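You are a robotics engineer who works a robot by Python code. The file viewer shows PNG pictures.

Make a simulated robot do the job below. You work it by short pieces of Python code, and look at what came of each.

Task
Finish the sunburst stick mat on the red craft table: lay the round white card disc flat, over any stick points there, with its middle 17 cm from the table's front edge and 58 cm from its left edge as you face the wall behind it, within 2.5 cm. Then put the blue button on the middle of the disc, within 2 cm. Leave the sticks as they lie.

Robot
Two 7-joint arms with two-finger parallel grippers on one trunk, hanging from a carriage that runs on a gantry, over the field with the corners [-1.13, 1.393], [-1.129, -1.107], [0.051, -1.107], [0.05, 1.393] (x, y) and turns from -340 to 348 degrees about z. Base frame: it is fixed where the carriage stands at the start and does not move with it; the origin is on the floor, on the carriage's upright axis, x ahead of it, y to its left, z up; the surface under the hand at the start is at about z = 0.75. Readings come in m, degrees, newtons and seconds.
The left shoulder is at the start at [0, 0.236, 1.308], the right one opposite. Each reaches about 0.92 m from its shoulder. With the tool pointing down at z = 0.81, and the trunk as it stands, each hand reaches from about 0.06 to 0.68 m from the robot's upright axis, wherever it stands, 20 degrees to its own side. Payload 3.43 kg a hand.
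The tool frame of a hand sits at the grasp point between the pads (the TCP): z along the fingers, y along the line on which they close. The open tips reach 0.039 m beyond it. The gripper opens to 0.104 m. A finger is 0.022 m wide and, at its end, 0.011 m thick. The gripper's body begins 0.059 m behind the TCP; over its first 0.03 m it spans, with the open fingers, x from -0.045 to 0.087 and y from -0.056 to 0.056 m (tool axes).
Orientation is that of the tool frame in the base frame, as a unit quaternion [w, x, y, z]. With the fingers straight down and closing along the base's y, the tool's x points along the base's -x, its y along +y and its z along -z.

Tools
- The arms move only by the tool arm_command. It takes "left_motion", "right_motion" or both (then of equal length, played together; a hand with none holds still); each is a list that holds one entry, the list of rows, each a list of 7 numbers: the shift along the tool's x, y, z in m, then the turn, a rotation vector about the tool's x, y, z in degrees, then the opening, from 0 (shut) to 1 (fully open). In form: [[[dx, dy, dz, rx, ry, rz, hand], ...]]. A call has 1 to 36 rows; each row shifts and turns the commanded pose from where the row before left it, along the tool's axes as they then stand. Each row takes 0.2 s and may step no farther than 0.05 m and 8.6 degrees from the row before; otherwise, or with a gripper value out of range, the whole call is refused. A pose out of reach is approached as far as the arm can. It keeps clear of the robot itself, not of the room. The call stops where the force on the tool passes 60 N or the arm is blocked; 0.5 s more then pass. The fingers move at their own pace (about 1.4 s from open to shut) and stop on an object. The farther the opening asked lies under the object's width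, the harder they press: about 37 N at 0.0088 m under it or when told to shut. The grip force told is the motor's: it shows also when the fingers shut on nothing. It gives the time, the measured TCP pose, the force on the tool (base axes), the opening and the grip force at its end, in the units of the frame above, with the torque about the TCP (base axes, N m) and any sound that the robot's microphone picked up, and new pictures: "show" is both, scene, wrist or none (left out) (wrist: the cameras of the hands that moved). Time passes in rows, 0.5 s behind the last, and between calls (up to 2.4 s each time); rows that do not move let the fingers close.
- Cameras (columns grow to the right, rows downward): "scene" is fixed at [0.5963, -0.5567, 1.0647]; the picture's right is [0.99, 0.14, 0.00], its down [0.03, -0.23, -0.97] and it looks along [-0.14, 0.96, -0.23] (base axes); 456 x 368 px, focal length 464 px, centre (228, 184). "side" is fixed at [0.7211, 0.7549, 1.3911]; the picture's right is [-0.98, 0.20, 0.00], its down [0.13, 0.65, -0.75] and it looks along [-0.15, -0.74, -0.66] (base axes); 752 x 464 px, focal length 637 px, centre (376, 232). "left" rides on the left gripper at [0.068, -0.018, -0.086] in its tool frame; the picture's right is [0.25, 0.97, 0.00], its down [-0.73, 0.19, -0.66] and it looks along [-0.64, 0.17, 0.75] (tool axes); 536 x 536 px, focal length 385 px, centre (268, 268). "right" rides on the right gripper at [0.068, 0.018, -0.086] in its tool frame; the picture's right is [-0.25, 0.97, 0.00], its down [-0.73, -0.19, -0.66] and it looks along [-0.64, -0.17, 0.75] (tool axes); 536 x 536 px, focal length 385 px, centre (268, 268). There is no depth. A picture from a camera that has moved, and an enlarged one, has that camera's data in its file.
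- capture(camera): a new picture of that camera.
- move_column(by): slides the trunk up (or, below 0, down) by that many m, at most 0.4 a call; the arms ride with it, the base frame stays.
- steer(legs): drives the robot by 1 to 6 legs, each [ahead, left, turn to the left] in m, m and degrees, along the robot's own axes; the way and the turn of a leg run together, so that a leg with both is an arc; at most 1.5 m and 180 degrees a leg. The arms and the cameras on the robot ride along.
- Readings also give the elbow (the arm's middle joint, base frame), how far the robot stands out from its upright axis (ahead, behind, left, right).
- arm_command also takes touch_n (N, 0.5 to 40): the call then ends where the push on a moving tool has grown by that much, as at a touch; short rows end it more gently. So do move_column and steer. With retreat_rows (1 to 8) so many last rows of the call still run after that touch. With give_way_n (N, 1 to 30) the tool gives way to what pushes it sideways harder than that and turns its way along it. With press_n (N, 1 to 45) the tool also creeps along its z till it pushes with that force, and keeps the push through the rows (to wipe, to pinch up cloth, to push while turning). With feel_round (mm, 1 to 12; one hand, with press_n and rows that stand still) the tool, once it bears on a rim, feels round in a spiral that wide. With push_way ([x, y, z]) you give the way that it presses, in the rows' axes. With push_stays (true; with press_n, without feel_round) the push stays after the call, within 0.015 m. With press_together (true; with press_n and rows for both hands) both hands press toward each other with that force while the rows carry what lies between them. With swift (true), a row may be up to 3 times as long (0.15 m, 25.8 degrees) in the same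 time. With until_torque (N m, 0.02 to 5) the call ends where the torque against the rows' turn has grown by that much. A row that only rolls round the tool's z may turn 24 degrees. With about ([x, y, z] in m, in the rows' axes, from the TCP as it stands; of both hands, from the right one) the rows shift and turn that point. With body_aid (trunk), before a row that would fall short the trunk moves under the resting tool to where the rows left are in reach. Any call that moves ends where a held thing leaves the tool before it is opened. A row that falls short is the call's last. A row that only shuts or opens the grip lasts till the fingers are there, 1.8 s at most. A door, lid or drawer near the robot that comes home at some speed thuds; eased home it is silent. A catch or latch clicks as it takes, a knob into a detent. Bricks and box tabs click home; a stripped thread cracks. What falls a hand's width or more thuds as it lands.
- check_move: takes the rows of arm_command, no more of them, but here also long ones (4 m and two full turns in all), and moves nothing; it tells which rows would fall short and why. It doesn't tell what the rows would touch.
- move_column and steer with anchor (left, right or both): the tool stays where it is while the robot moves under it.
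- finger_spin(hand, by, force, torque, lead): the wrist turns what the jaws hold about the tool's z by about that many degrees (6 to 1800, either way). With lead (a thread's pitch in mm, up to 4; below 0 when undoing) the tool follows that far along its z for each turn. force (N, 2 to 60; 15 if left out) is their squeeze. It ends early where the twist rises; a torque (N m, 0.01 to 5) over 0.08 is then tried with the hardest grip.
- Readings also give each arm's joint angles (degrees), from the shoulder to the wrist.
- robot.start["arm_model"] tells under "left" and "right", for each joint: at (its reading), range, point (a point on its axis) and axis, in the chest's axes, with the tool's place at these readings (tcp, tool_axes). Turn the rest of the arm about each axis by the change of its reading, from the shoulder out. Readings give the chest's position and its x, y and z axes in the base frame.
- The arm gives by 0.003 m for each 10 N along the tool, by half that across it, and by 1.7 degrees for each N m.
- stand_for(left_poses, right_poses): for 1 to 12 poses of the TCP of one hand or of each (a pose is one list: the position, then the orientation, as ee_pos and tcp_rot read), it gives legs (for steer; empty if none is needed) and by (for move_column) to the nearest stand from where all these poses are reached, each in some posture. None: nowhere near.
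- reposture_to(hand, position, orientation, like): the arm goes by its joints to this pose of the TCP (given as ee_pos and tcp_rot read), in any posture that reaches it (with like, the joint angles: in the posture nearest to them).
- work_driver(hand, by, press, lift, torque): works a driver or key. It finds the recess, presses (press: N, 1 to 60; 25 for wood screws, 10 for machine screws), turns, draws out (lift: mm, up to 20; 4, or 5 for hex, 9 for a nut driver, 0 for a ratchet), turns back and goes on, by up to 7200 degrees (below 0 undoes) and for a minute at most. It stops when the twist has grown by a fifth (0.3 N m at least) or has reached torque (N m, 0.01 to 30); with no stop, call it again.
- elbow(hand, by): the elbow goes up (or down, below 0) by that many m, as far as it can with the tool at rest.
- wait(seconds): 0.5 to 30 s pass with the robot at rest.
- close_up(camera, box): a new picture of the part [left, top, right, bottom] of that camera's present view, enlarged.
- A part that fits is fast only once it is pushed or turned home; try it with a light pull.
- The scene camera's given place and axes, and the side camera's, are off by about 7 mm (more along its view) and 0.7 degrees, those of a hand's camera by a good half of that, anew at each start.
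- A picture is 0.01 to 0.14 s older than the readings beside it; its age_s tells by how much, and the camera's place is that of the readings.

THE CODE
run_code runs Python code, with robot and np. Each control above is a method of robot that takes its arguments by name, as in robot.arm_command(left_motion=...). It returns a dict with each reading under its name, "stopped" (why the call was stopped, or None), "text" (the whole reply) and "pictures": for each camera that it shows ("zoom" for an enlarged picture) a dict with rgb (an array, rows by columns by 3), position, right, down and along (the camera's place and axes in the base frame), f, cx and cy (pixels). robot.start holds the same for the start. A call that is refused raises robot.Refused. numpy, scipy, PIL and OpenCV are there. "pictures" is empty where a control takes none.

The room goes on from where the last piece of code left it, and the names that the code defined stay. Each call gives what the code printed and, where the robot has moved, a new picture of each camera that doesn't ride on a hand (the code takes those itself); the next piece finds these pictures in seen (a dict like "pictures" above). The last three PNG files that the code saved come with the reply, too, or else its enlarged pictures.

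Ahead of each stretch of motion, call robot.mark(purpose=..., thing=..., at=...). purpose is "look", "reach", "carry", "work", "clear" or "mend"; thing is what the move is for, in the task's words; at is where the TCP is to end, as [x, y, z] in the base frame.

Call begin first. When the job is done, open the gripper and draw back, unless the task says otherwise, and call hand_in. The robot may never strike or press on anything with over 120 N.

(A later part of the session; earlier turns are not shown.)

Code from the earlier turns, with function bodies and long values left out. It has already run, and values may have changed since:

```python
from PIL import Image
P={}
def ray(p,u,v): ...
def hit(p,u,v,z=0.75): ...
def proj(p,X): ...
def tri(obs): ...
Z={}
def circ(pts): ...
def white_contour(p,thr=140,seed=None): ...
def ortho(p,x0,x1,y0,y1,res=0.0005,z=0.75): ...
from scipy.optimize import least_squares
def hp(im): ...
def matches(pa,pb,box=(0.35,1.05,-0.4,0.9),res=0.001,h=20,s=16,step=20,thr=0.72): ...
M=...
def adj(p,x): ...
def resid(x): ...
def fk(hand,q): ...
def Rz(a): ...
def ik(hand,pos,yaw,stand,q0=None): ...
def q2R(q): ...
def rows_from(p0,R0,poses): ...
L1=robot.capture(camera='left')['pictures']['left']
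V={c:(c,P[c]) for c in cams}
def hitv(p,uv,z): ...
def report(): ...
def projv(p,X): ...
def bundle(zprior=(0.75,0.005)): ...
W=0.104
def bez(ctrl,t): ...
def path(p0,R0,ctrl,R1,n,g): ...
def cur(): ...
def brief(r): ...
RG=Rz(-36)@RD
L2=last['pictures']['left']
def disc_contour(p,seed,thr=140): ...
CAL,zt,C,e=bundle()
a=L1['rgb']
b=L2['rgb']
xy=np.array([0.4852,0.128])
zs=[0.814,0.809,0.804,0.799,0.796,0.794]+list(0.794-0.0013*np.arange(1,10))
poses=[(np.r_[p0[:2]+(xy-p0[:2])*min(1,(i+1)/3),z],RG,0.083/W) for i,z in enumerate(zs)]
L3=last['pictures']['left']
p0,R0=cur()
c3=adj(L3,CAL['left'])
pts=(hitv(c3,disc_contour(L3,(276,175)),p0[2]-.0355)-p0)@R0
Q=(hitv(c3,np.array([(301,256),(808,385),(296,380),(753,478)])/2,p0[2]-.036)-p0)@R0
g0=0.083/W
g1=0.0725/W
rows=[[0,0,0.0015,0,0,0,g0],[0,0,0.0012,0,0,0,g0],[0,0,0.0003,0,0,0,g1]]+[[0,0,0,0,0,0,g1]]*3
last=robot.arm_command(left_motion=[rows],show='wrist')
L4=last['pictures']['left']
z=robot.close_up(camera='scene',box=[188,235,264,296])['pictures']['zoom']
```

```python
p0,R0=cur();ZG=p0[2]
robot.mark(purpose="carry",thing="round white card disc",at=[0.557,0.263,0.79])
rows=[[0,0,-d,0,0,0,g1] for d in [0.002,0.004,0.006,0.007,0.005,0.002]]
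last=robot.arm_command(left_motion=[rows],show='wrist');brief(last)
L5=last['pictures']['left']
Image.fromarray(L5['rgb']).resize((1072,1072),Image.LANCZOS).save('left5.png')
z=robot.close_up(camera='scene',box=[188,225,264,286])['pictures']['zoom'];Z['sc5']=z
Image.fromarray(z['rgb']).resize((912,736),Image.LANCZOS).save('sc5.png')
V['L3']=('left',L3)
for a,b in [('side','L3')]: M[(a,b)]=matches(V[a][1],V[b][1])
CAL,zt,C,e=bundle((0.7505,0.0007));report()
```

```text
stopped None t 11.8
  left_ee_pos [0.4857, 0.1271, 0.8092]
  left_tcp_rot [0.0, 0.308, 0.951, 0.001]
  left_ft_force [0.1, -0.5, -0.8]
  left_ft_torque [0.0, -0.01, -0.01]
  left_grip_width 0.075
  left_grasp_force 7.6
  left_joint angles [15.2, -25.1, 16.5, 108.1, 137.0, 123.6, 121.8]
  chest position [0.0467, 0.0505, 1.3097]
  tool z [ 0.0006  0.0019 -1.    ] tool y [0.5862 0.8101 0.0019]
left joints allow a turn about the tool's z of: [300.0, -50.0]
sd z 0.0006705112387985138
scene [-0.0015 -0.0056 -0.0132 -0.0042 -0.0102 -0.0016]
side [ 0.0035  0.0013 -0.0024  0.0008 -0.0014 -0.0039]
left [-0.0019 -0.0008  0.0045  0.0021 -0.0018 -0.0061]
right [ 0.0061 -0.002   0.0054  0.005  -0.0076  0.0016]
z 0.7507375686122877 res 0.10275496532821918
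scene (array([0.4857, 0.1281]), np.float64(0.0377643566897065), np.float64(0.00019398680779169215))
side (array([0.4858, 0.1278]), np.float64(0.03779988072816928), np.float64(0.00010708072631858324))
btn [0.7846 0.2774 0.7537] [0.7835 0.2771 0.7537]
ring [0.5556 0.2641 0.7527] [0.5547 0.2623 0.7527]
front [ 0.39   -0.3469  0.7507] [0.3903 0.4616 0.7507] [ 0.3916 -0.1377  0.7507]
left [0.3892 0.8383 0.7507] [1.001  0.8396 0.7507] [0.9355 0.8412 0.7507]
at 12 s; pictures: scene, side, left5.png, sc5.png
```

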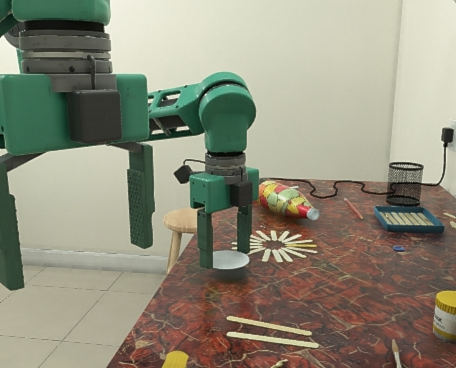

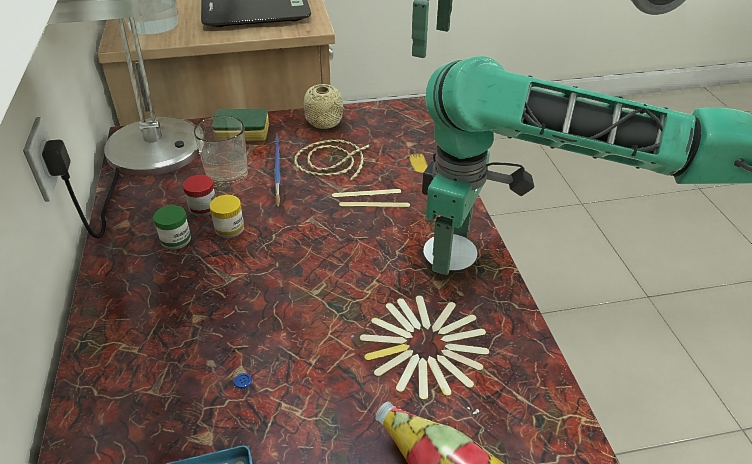

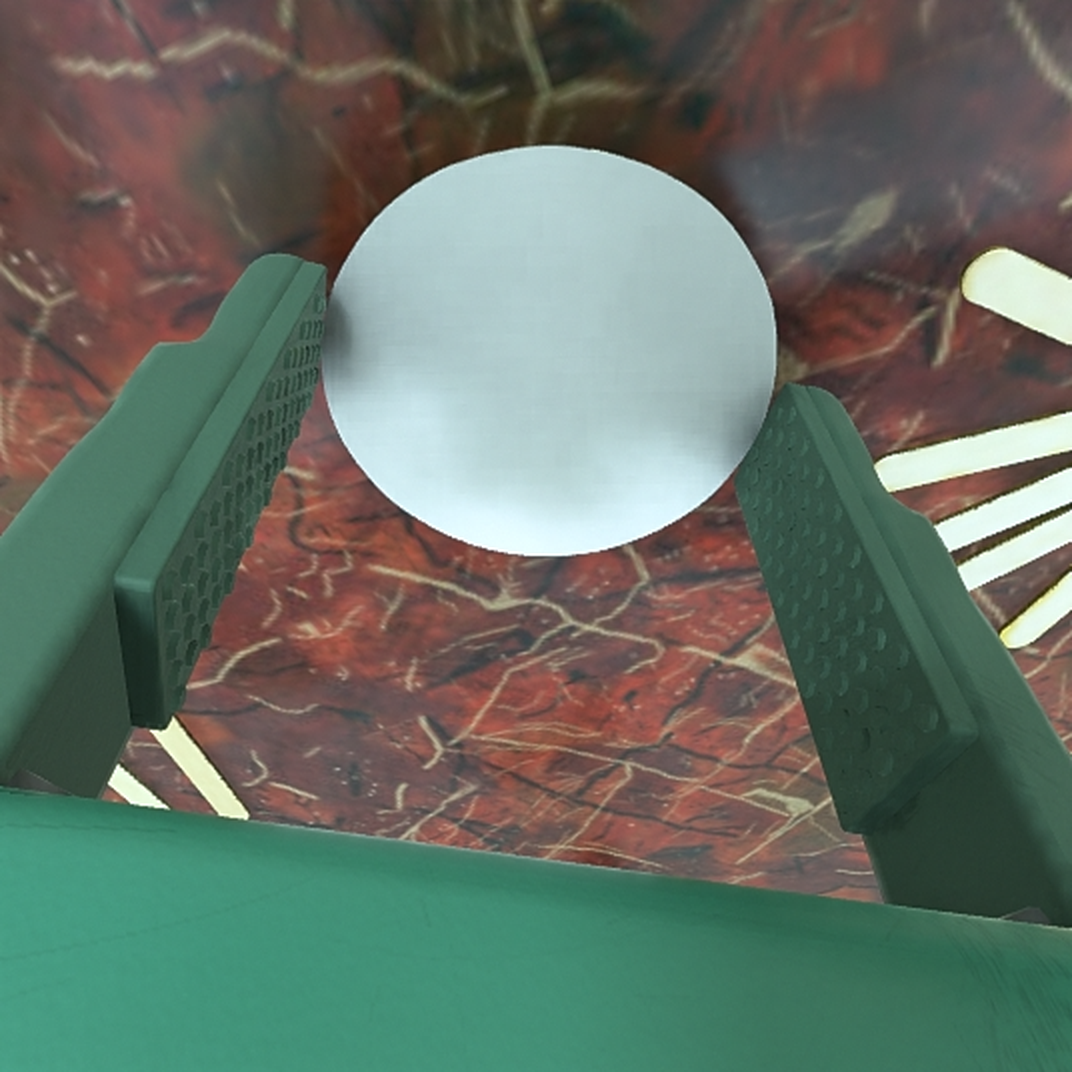

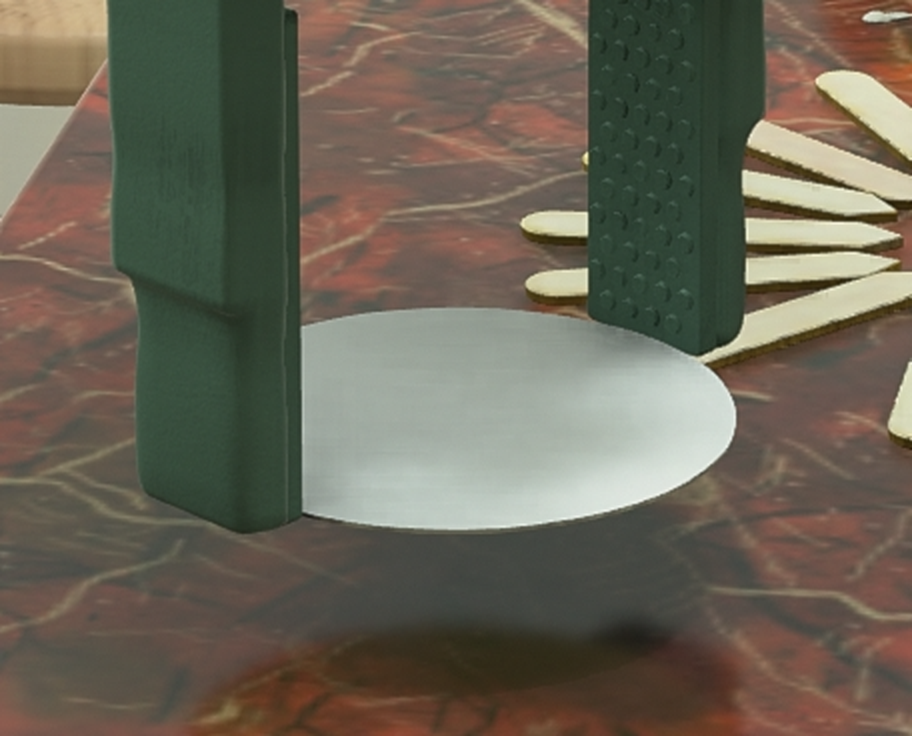

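```python
Z['si_ring0']=robot.close_up(camera='side',box=[335,288,515,404])['pictures']['zoom']
p0,R0=cur();tgt=np.array([0.559,0.2608,0.7898])
rows=rows_from(p0,R0,path(p0,R0,[[0.52,0.19,0.822],[tgt[0],tgt[1],0.825],[tgt[0],tgt[1],0.812],tgt],R0,14,g1))
robot.mark(purpose="carry",thing="round white card disc",at=[float(v) for v in tgt])
last=robot.arm_command(left_motion=[rows],show='wrist');brief(last)
L6=last['pictures']['left']
Image.fromarray(L6['rgb']).resize((1072,1072),Image.LANCZOS).save('left6.png')
z=robot.close_up(camera='scene',box=[236,212,312,273])['pictures']['zoom'];Z['sc6']=z
Image.fromarray(z['rgb']).resize((912,736),Image.LANCZOS).save('sc6.png')
```

```text
stopped None t 15.0
  left_ee_pos [0.5581, 0.2608, 0.7881]
  left_tcp_rot [0.0, 0.308, 0.951, 0.001]
  left_ft_force [0.7, 1.0, -0.6]
  left_ft_torque [0.02, -0.02, -0.02]
  left_grip_width 0.075
  left_grasp_force 7.3
  left_joint angles [38.9, -15.5, 16.5, 96.2, 139.1, 120.0, 100.2]
  chest position [0.0468, 0.0504, 1.3097]
  tool z [ 0.0006  0.0019 -1.    ] tool y [0.5862 0.8101 0.0019]
left joints allow a turn about the tool's z of: [270.0, -70.0]
at 15 s; pictures: scene, side, left6.png, sc6.png
```

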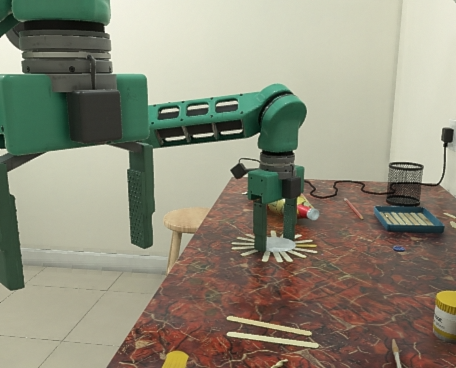

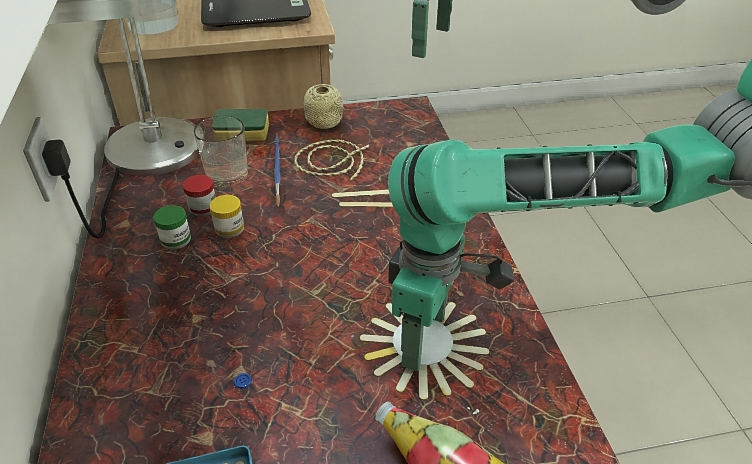

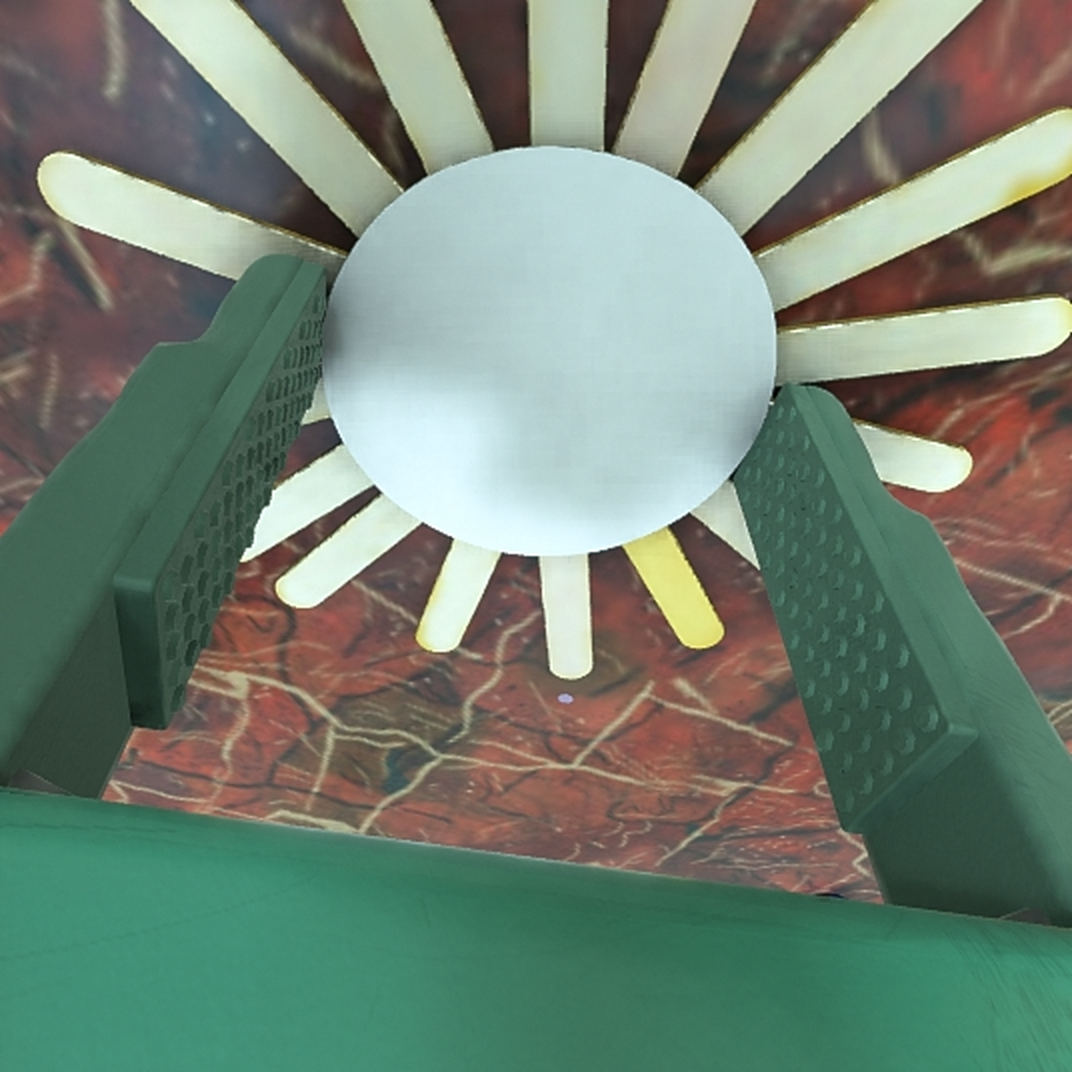

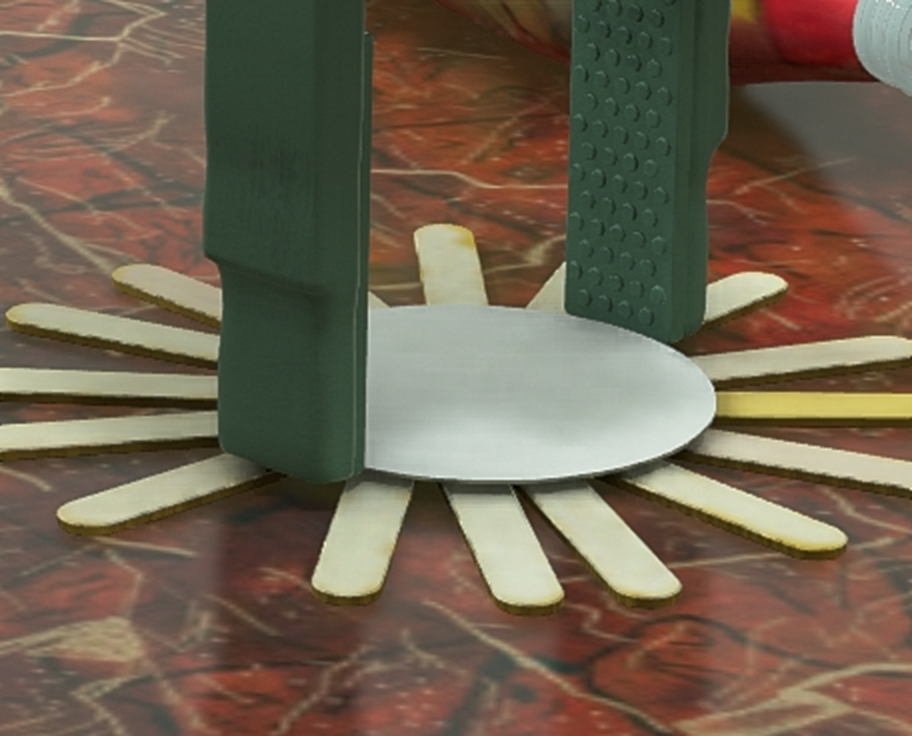

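```python
def relpose(p,verbose=True):
    m=matches(P['side'],p,h=14,s=10,step=8,thr=0.75,box=(0.38,1.0,-0.1,0.5))
    ua=np.array([a for a,b in m]);ub=np.array([b for a,b in m]);Xw=hitv(C['side'],ua,zt)
    c=adj(p,CAL['left'])
    def f(x):
        o=dict(c);o['position']=c['position']+x
        return ((hitv(o,ub,zt)-Xw)[:,:2]/0.0004).ravel()
    s=least_squares(f,np.zeros(3),loss='soft_l1',x_scale=.001)
    if verbose: print(len(m),'offset',s.x,'cam z',c['position'][2]+s.x[2],'res',np.median(np.abs(s.fun))*.4)
    return s.x
for p in (L3,L4,L5,L6): relpose(p)
z=robot.close_up(camera='scene',box=[250,236,290,268])['pictures']['zoom']
Image.fromarray(z['rgb']).resize((912,736),Image.LANCZOS).save('sc6b.png')
```

```text
293 offset [ 0.0002 -0.0004  0.0005] cam z 0.8672666298814443 res 0.1834682598298304
242 offset [-0.0001  0.0002 -0.0003] cam z 0.8659737132901209 res 0.1780705929253848
309 offset [ 0.      0.0005 -0.0014] cam z 0.8899420263492359 res 0.17642001190126821
214 offset [-0.0013 -0.0007  0.0004] cam z 0.8697798313783163 res 0.1763393957663617
at 15 s; pictures: sc6b.png
```

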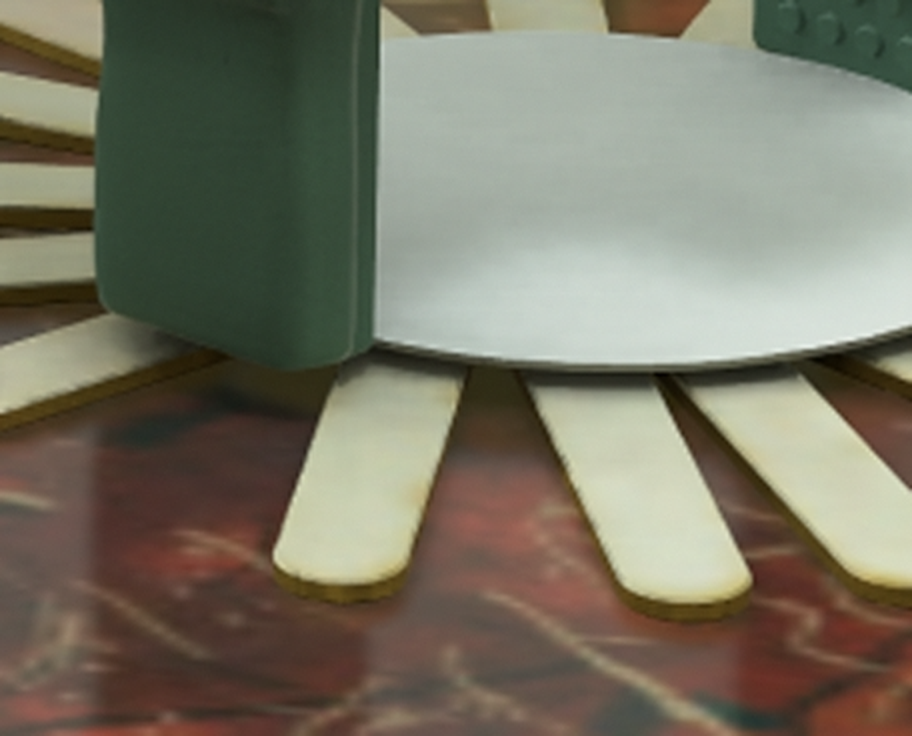

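```python
p0,R0=cur();g2=0.081/W
robot.mark(purpose="clear",thing="round white card disc",at=[0.558,0.261,0.82])
rows=[[0,0,0,0,0,0,g2],[0,0,0,0,0,0,g2]]+[[0,0,-d,0,0,0,g2] for d in [0.003,0.008,0.012,0.008]]
last=robot.arm_command(left_motion=[rows],show='wrist');brief(last)
L7=last['pictures']['left']
Image.fromarray(L7['rgb']).resize((1072,1072),Image.LANCZOS).save('left7.png')
z=robot.close_up(camera='scene',box=[236,212,312,273])['pictures']['zoom'];Z['sc7']=z
Image.fromarray(z['rgb']).resize((912,736),Image.LANCZOS).save('sc7.png')
o=relpose(L7);c7=adj(L7,CAL['left']);c7['position']=c7['position']+o
print(circ(hitv(c7,disc_contour(L7,(278,140),150),zt+.0026)))
```

```text
stopped None t 17.1
  left_ee_pos [0.559, 0.261, 0.8192]
  left_tcp_rot [0.001, 0.308, 0.951, 0.0]
  left_ft_force [-0.3, -0.7, -0.4]
  left_ft_torque [-0.01, -0.01, -0.02]
  left_grip_width 0.0808
  left_grasp_force 0.0
  left_joint angles [38.9, -16.7, 19.6, 98.8, 135.0, 127.0, 96.1]
  chest position [0.0467, 0.0505, 1.3097]
  tool z [ 0.0019 -0.0006 -1.    ] tool y [0.5862 0.8101 0.0006]
left joints allow a turn about the tool's z of: [270.0, -70.0]
387 offset [-0.0013 -0.0008 -0.001 ] cam z 0.9012513504518681 res 0.21387132476860526
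(array([0.5608, 0.2632]), np.float64(0.05707507766501728), np.float64(0.012734081539042812))
at 17 s; pictures: scene, side, left7.png, sc7.png
```

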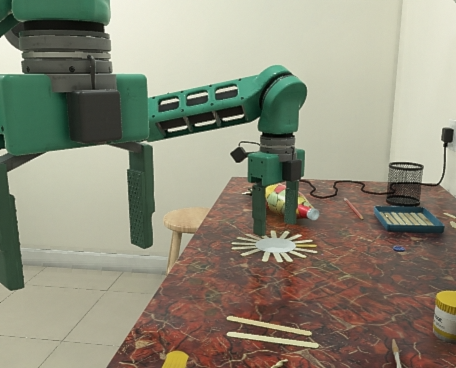

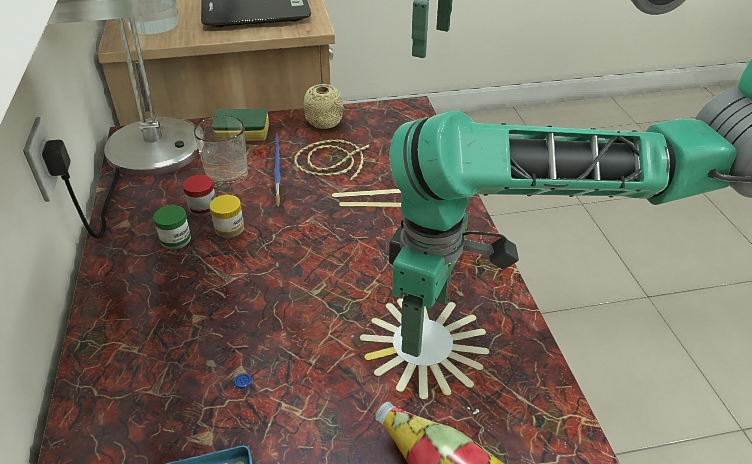

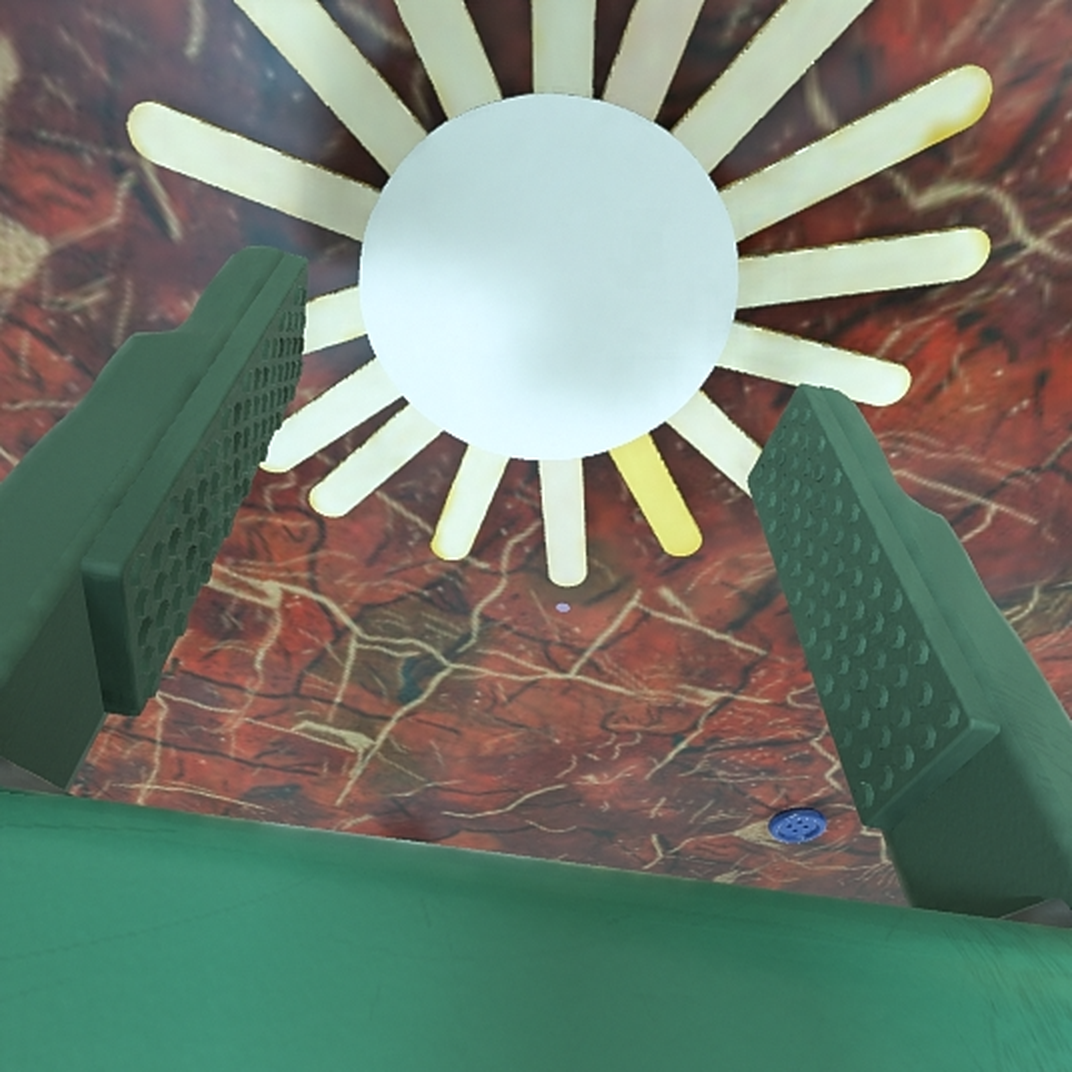

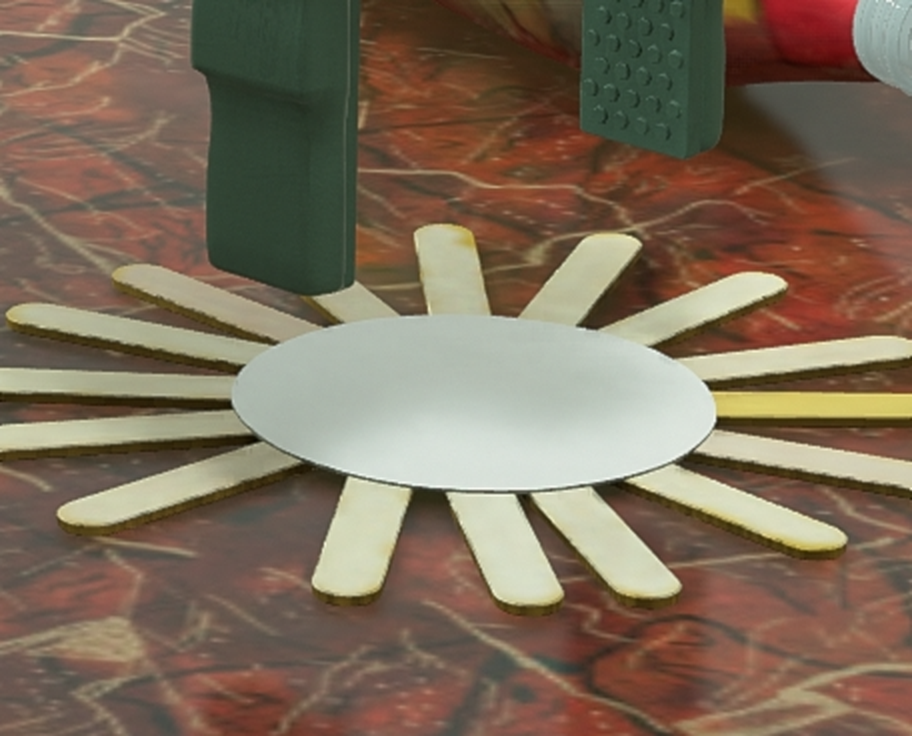

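```python
DC=circ(hitv(c7,np.array([(552,93),(738,280),(545,461),(359,270),(425,133),(680,141),(700,390),(408,402)])/2,zt+.0026));print('disc',DC)
print('button',hit(c7,797/2,826/2,zt+.003))
p0,R0=cur();tgt=np.array([0.7852,0.2772,0.795]);g3=0.031/W
rows=rows_from(p0,R0,path(p0,R0,[[0.60,0.26,0.84],[tgt[0],tgt[1],0.85],tgt],RG,12,g3))
print(robot.check_move(left_motion=[rows+[[0,0,0.022,0,0,0,g3]]])['text'])
robot.mark(purpose="reach",thing="blue button",at=[0.785,0.277,0.778])
last=robot.arm_command(left_motion=[rows],show='wrist');brief(last)
L8=last['pictures']['left']
Image.fromarray(L8['rgb']).resize((1072,1072),Image.LANCZOS).save('left8.png')
z=robot.close_up(camera='scene',box=[362,205,438,266])['pictures']['zoom'];Z['sc8']=z
Image.fromarray(z['rgb']).resize((912,736),Image.LANCZOS).save('sc8.png')
```

```text
disc (array([0.5575, 0.261 ]), np.float64(0.038149737760921336), np.float64(0.000267099927194314))
button [0.7834 0.2766 0.7537]
every row is in reach
stopped None t 20.0
  left_ee_pos [0.7831, 0.2776, 0.7938]
  left_tcp_rot [-0.003, 0.312, 0.95, -0.001]
  left_ft_force [-0.9, -0.3, 0.5]
  left_ft_torque [-0.01, 0.05, 0.0]
  left_grip_width 0.0312
  left_grasp_force 0.1
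  left_joint angles [39.4, 37.4, 2.7, 44.5, 148.2, 102.4, 108.3]
  chest position [0.0467, 0.0505, 1.3097]
  tool z [-0.0063 -0.     -1.    ] tool y [ 0.5929  0.8053 -0.0038]
left joints allow a turn about the tool's z of: [280.0, -60.0]
at 20 s; pictures: scene, side, left8.png, sc8.png
```

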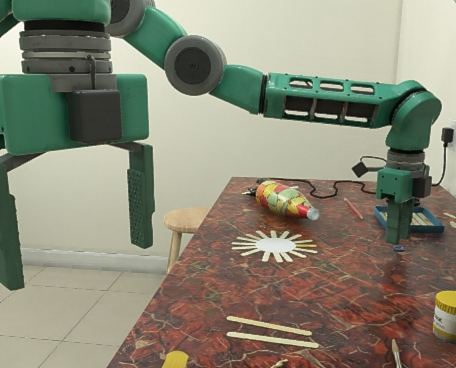

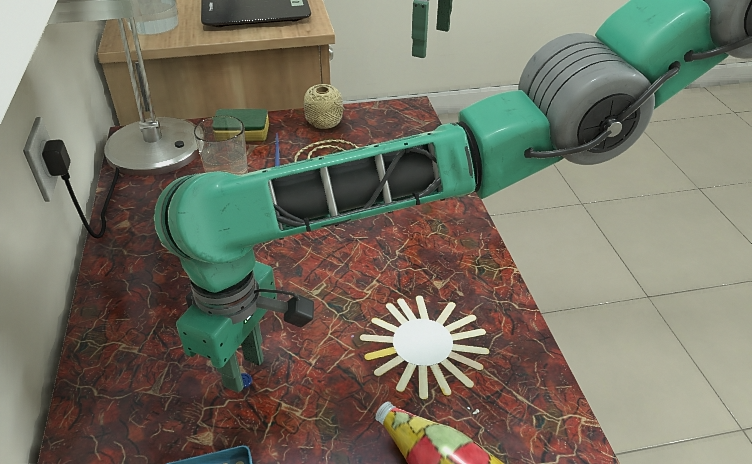

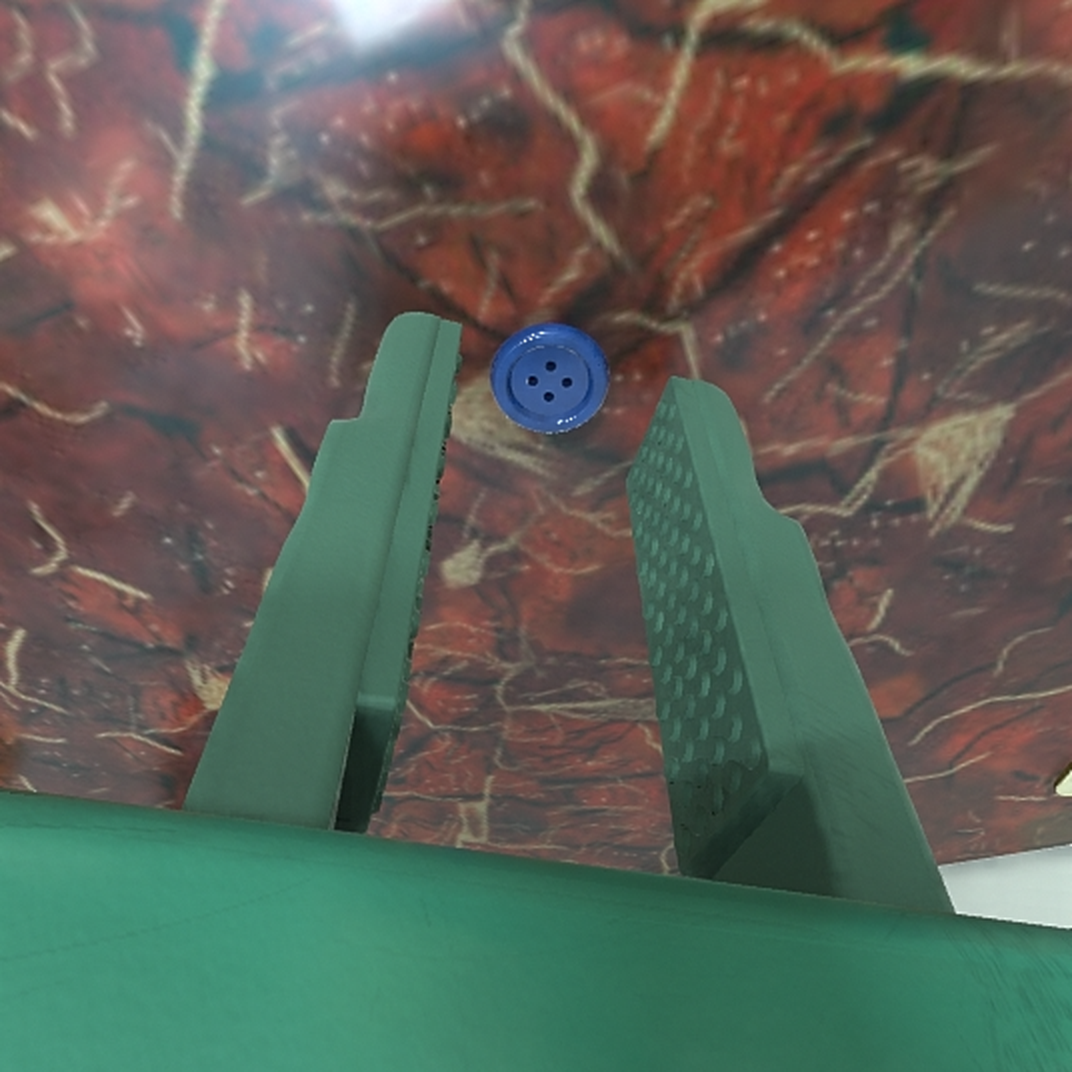

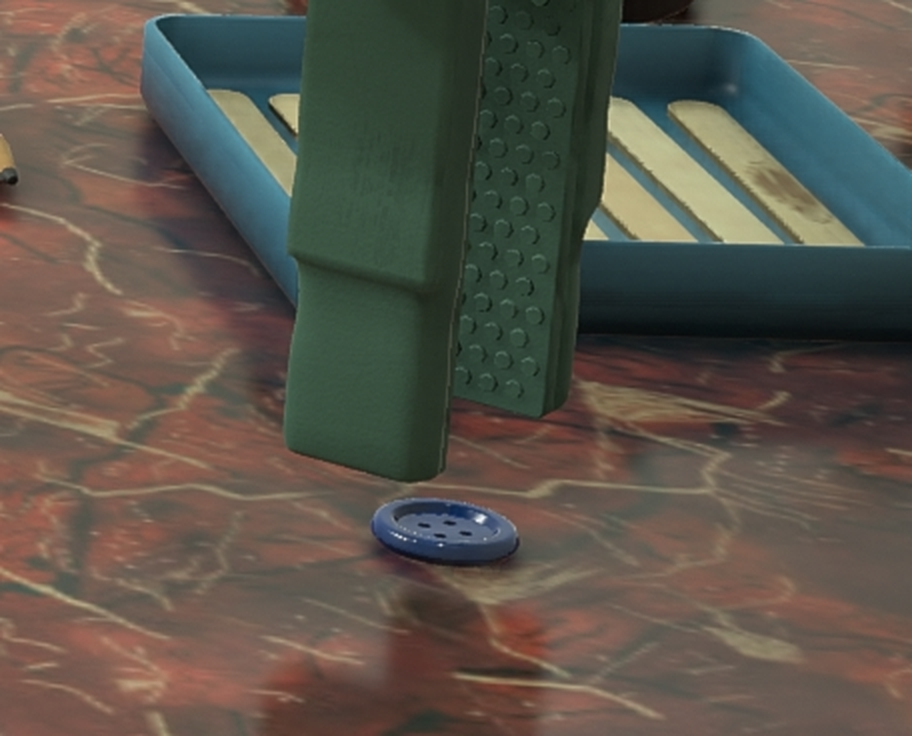

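```python
p0,R0=cur()
o=relpose(L8);c8=adj(L8,CAL['left']);c8['position']=c8['position']+o
B=hit(c8,550/2,378.5/2,zt+.0018);print('button',B,'dia',np.linalg.norm(hit(c8,490/2,379/2,zt+.0018)-hit(c8,610/2,379/2,zt+.0018)))
# tips: compare with the touch picture
o3=relpose(L3,False);c3=adj(L3,CAL['left']);c3['position']=c3['position']+o3
Q3=hitv(c3,np.array([(301,256),(808,385),(296,380),(753,478)])/2,zt)
T3=(Q3-c3['position'])@RG;print(T3)
for h in [0.012,0.014,0.016,0.018]:
    Q=hitv(c8,np.array([(461,324),(672,378),(626,480)])/2,zt+h)
    T=(Q-c8['position'])@R0
    mid=(Q[0]+Q[2])/2
    print(h,T.ravel(),'w',T[1,1]-T[0,1],'btn-mid (tool)',(B-mid)@R0)
```

```text
211 offset [-0.0012 -0.0003  0.0004] cam z 0.8759763445336963 res 0.16441736125932804
button [0.7844 0.2771 0.7525] dia 0.02158731699426039
[[-0.0526 -0.0237  0.1165]
 [-0.0526  0.0615  0.1165]
 [-0.0746 -0.0231  0.1165]
 [-0.0732  0.0611  0.1165]]
0.012 [-0.0557  0.0019  0.113  -0.056   0.0374  0.1128 -0.0777  0.0369  0.1127] w 0.035424788707453705 btn-mid (tool) [-0.0001  0.0002  0.0102]
0.014 [-0.0548  0.0019  0.111  -0.055   0.0367  0.1108 -0.0764  0.0363  0.1107] w 0.03479912336589196 btn-mid (tool) [-0.0013  0.0005  0.0122]
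0.016 [-0.0538  0.0019  0.109  -0.054   0.036   0.1088 -0.075   0.0356  0.1087] w 0.03417345802433014 btn-mid (tool) [-0.0025  0.0009  0.0142]
0.018 [-0.0528  0.0018  0.107  -0.053   0.0354  0.1068 -0.0736  0.035   0.1067] w 0.03354779268276832 btn-mid (tool) [-0.0037  0.0012  0.0162]
at 20 s; pictures: none, as the robot has not moved
```

```python
g4=0.0279/W
dz=[0.003,0.0045,0.004,0.0025]+[0.0013]*7
rows=[[(-0.0011 if i<3 else 0),(0.0003 if i<3 else 0),d,0,0,0,g4] for i,d in enumerate(dz)]
robot.mark(purpose="reach",thing="blue button",at=[0.786,0.277,0.776])
last=robot.arm_command(left_motion=[rows],touch_n=3,show='wrist');brief(last)
L9=last['pictures']['left'];relpose(L9)
Image.fromarray(L9['rgb']).resize((1072,1072),Image.LANCZOS).save('left9.png')
z=robot.close_up(camera='scene',box=[362,205,438,266])['pictures']['zoom']
Image.fromarray(z['rgb']).resize((912,736),Image.LANCZOS).save('sc9.png')
```

```text
stopped stopped in row 10 (left hand): the force on the tool changed by as much as was asked; the commanded pose now lies on the row's line, as far along as the tool got t 22.5
  left_ee_pos [0.7885, 0.2747, 0.7756]
  left_tcp_rot [-0.003, 0.312, 0.95, -0.001]
  left_ft_force [-0.3, 0.4, 0.7]
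  left_ft_torque [-0.05, 0.01, 0.0]
  left_grip_width 0.0271
  left_grasp_force 0.1
  left_joint angles [39.0, 41.8, -0.6, 38.8, 150.9, 96.3, 111.3]
  chest position [0.0468, 0.0505, 1.3097]
  tool z [-0.0063 -0.     -1.    ] tool y [ 0.5929  0.8053 -0.0038]
left joints allow a turn about the tool's z of: [280.0, -60.0]
stopped in row 10 (left hand): the force on the tool changed by as much as was asked; the commanded pose now lies on the row's line, as far along as the tool got
112 offset [-0.0016 -0.0006  0.0002] cam z 0.8578745282335386 res 0.17606349859827786
at 22 s; pictures: scene, side, left9.png, sc9.png
```

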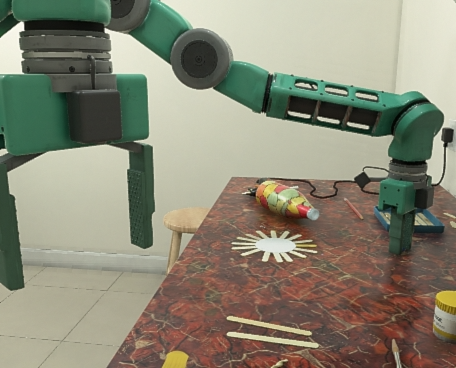

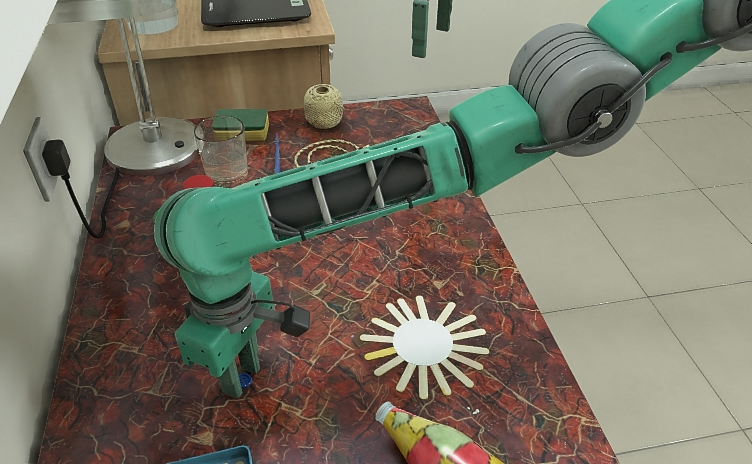

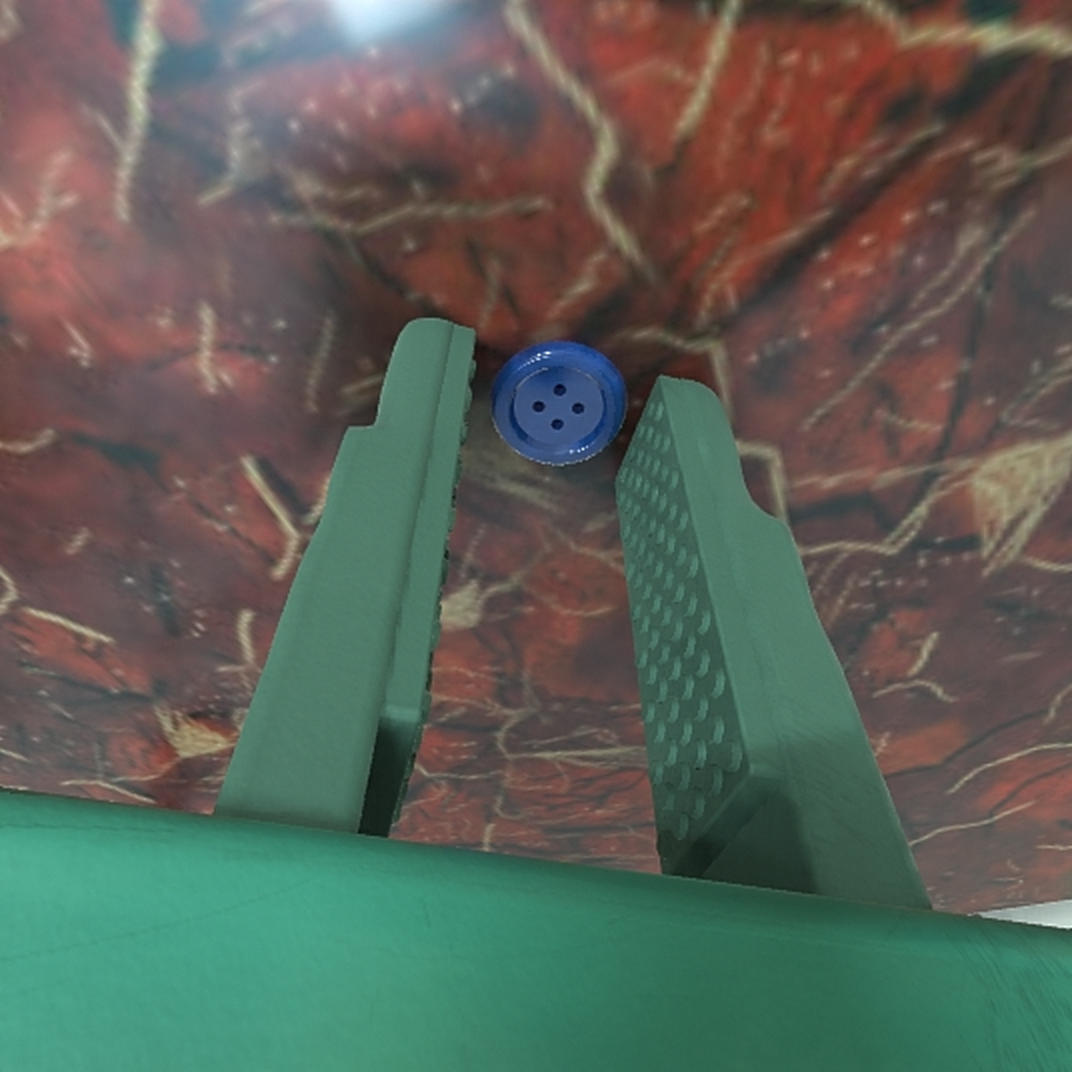

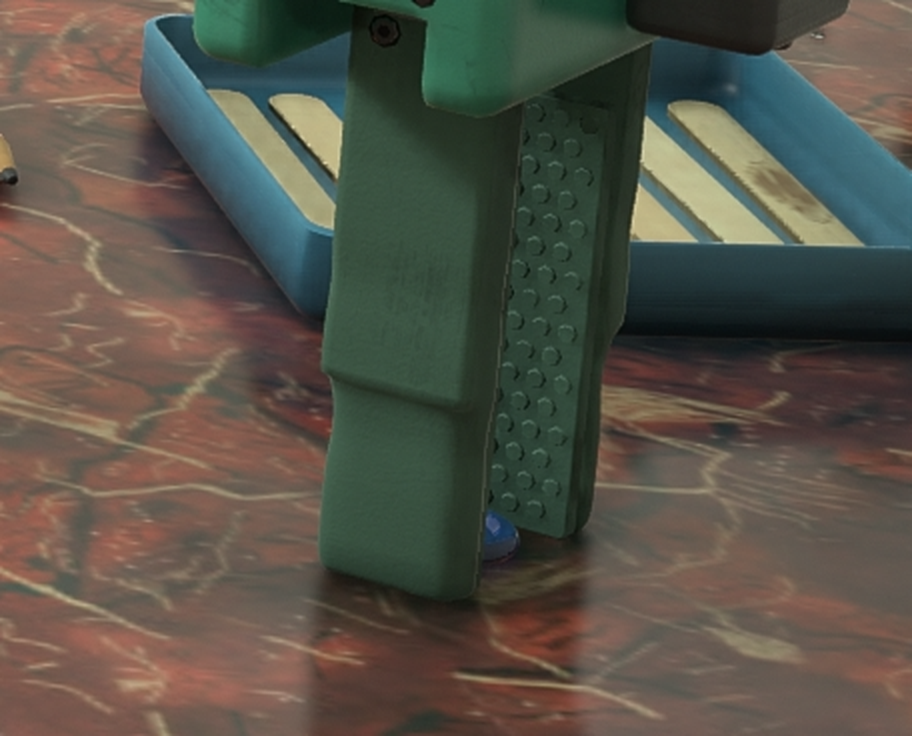

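```python
g5=0.018/W
rows=[[0,0,0.001,0,0,0,g5],[0,0,0.0005,0,0,0,g5]]+[[0,0,0,0,0,0,g5]]*2
last=robot.arm_command(left_motion=[rows],show='wrist');brief(last)
L10=last['pictures']['left'];o=relpose(L10)
Image.fromarray(L10['rgb']).resize((1072,1072),Image.LANCZOS).save('left10.png')
```

```text
stopped None t 23.3
  left_ee_pos [0.7888, 0.2755, 0.7748]
  left_tcp_rot [-0.003, 0.312, 0.95, -0.001]
  left_ft_force [-1.4, -0.5, 2.5]
  left_ft_torque [0.01, 0.02, 0.02]
  left_grip_width 0.0218
  left_grasp_force 10.7
  left_joint angles [39.1, 42.1, -0.8, 38.4, 151.0, 95.9, 111.4]
  chest position [0.0468, 0.0505, 1.3098]
  tool z [-0.0063 -0.     -1.    ] tool y [ 0.5929  0.8053 -0.0038]
left joints allow a turn about the tool's z of: [280.0, -60.0]
98 offset [-0.0013 -0.0011 -0.0002] cam z 0.8565641321792108 res 0.19574204740865908
at 23 s; pictures: scene, side, left10.png
```

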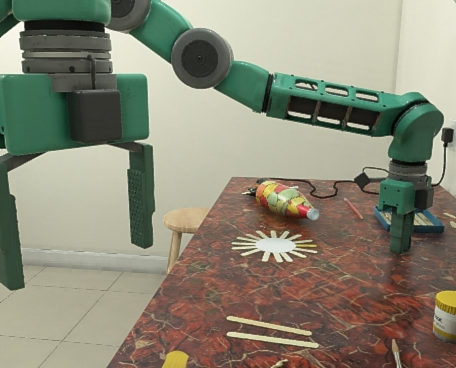

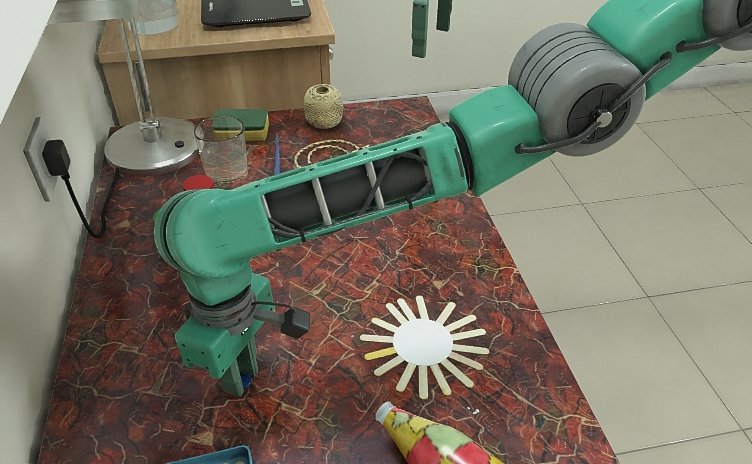

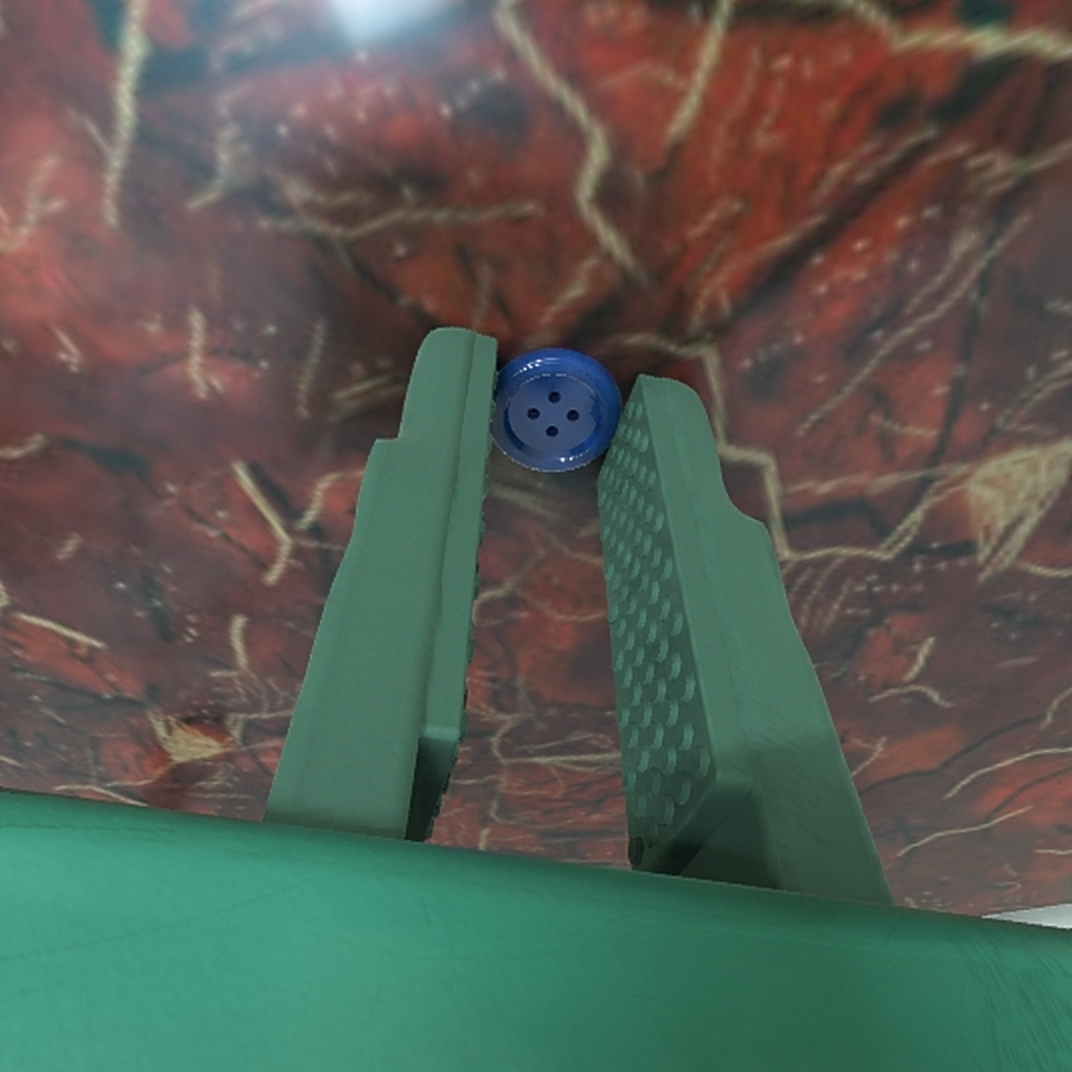

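```python
p0,R0=cur();tgt=np.array([0.5617,0.2594,0.7815])
rows=rows_from(p0,R0,path(p0,R0,[p0+[0,0,0.06],tgt+[0,0,0.06],tgt],R0,16,g5))
print(robot.check_move(left_motion=[rows])['text'])
robot.mark(purpose="carry",thing="blue button",at=[float(v) for v in tgt])
last=robot.arm_command(left_motion=[rows],show='wrist');brief(last)
L11=last['pictures']['left'];o=relpose(L11)
Image.fromarray(L11['rgb']).resize((1072,1072),Image.LANCZOS).save('left11.png')
z=robot.close_up(camera='scene',box=[236,212,312,273])['pictures']['zoom']
Image.fromarray(z['rgb']).resize((912,736),Image.LANCZOS).save('sc11.png')
```

```text
every row is in reach
stopped stopped in row 9 (left hand): the held thing left the tool; the commanded pose is now the measured one t 25.6
  left_ee_pos [0.6618, 0.2646, 0.8235]
  left_tcp_rot [0.0, 0.312, 0.95, 0.0]
  left_ft_force [0.0, 0.0, -0.2]
  left_ft_torque [-0.01, 0.03, 0.0]
  left_grip_width 0.0175
  left_grasp_force 0.1
  left_joint angles [38.8, 3.0, 17.6, 79.4, 136.6, 124.4, 97.3]
  chest position [0.0472, 0.0505, 1.3097]
  tool z [ 0.  0. -1.] tool y [0.5929 0.8053 0.    ]
left joints allow a turn about the tool's z of: [270.0, -70.0]
stopped in row 9 (left hand): the held thing left the tool; the commanded pose is now the measured one
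489 offset [-0.0003 -0.0008  0.    ] cam z 0.9055323875194813 res 0.16509289493378543
at 26 s; pictures: scene, side, left11.png, sc11.png
```

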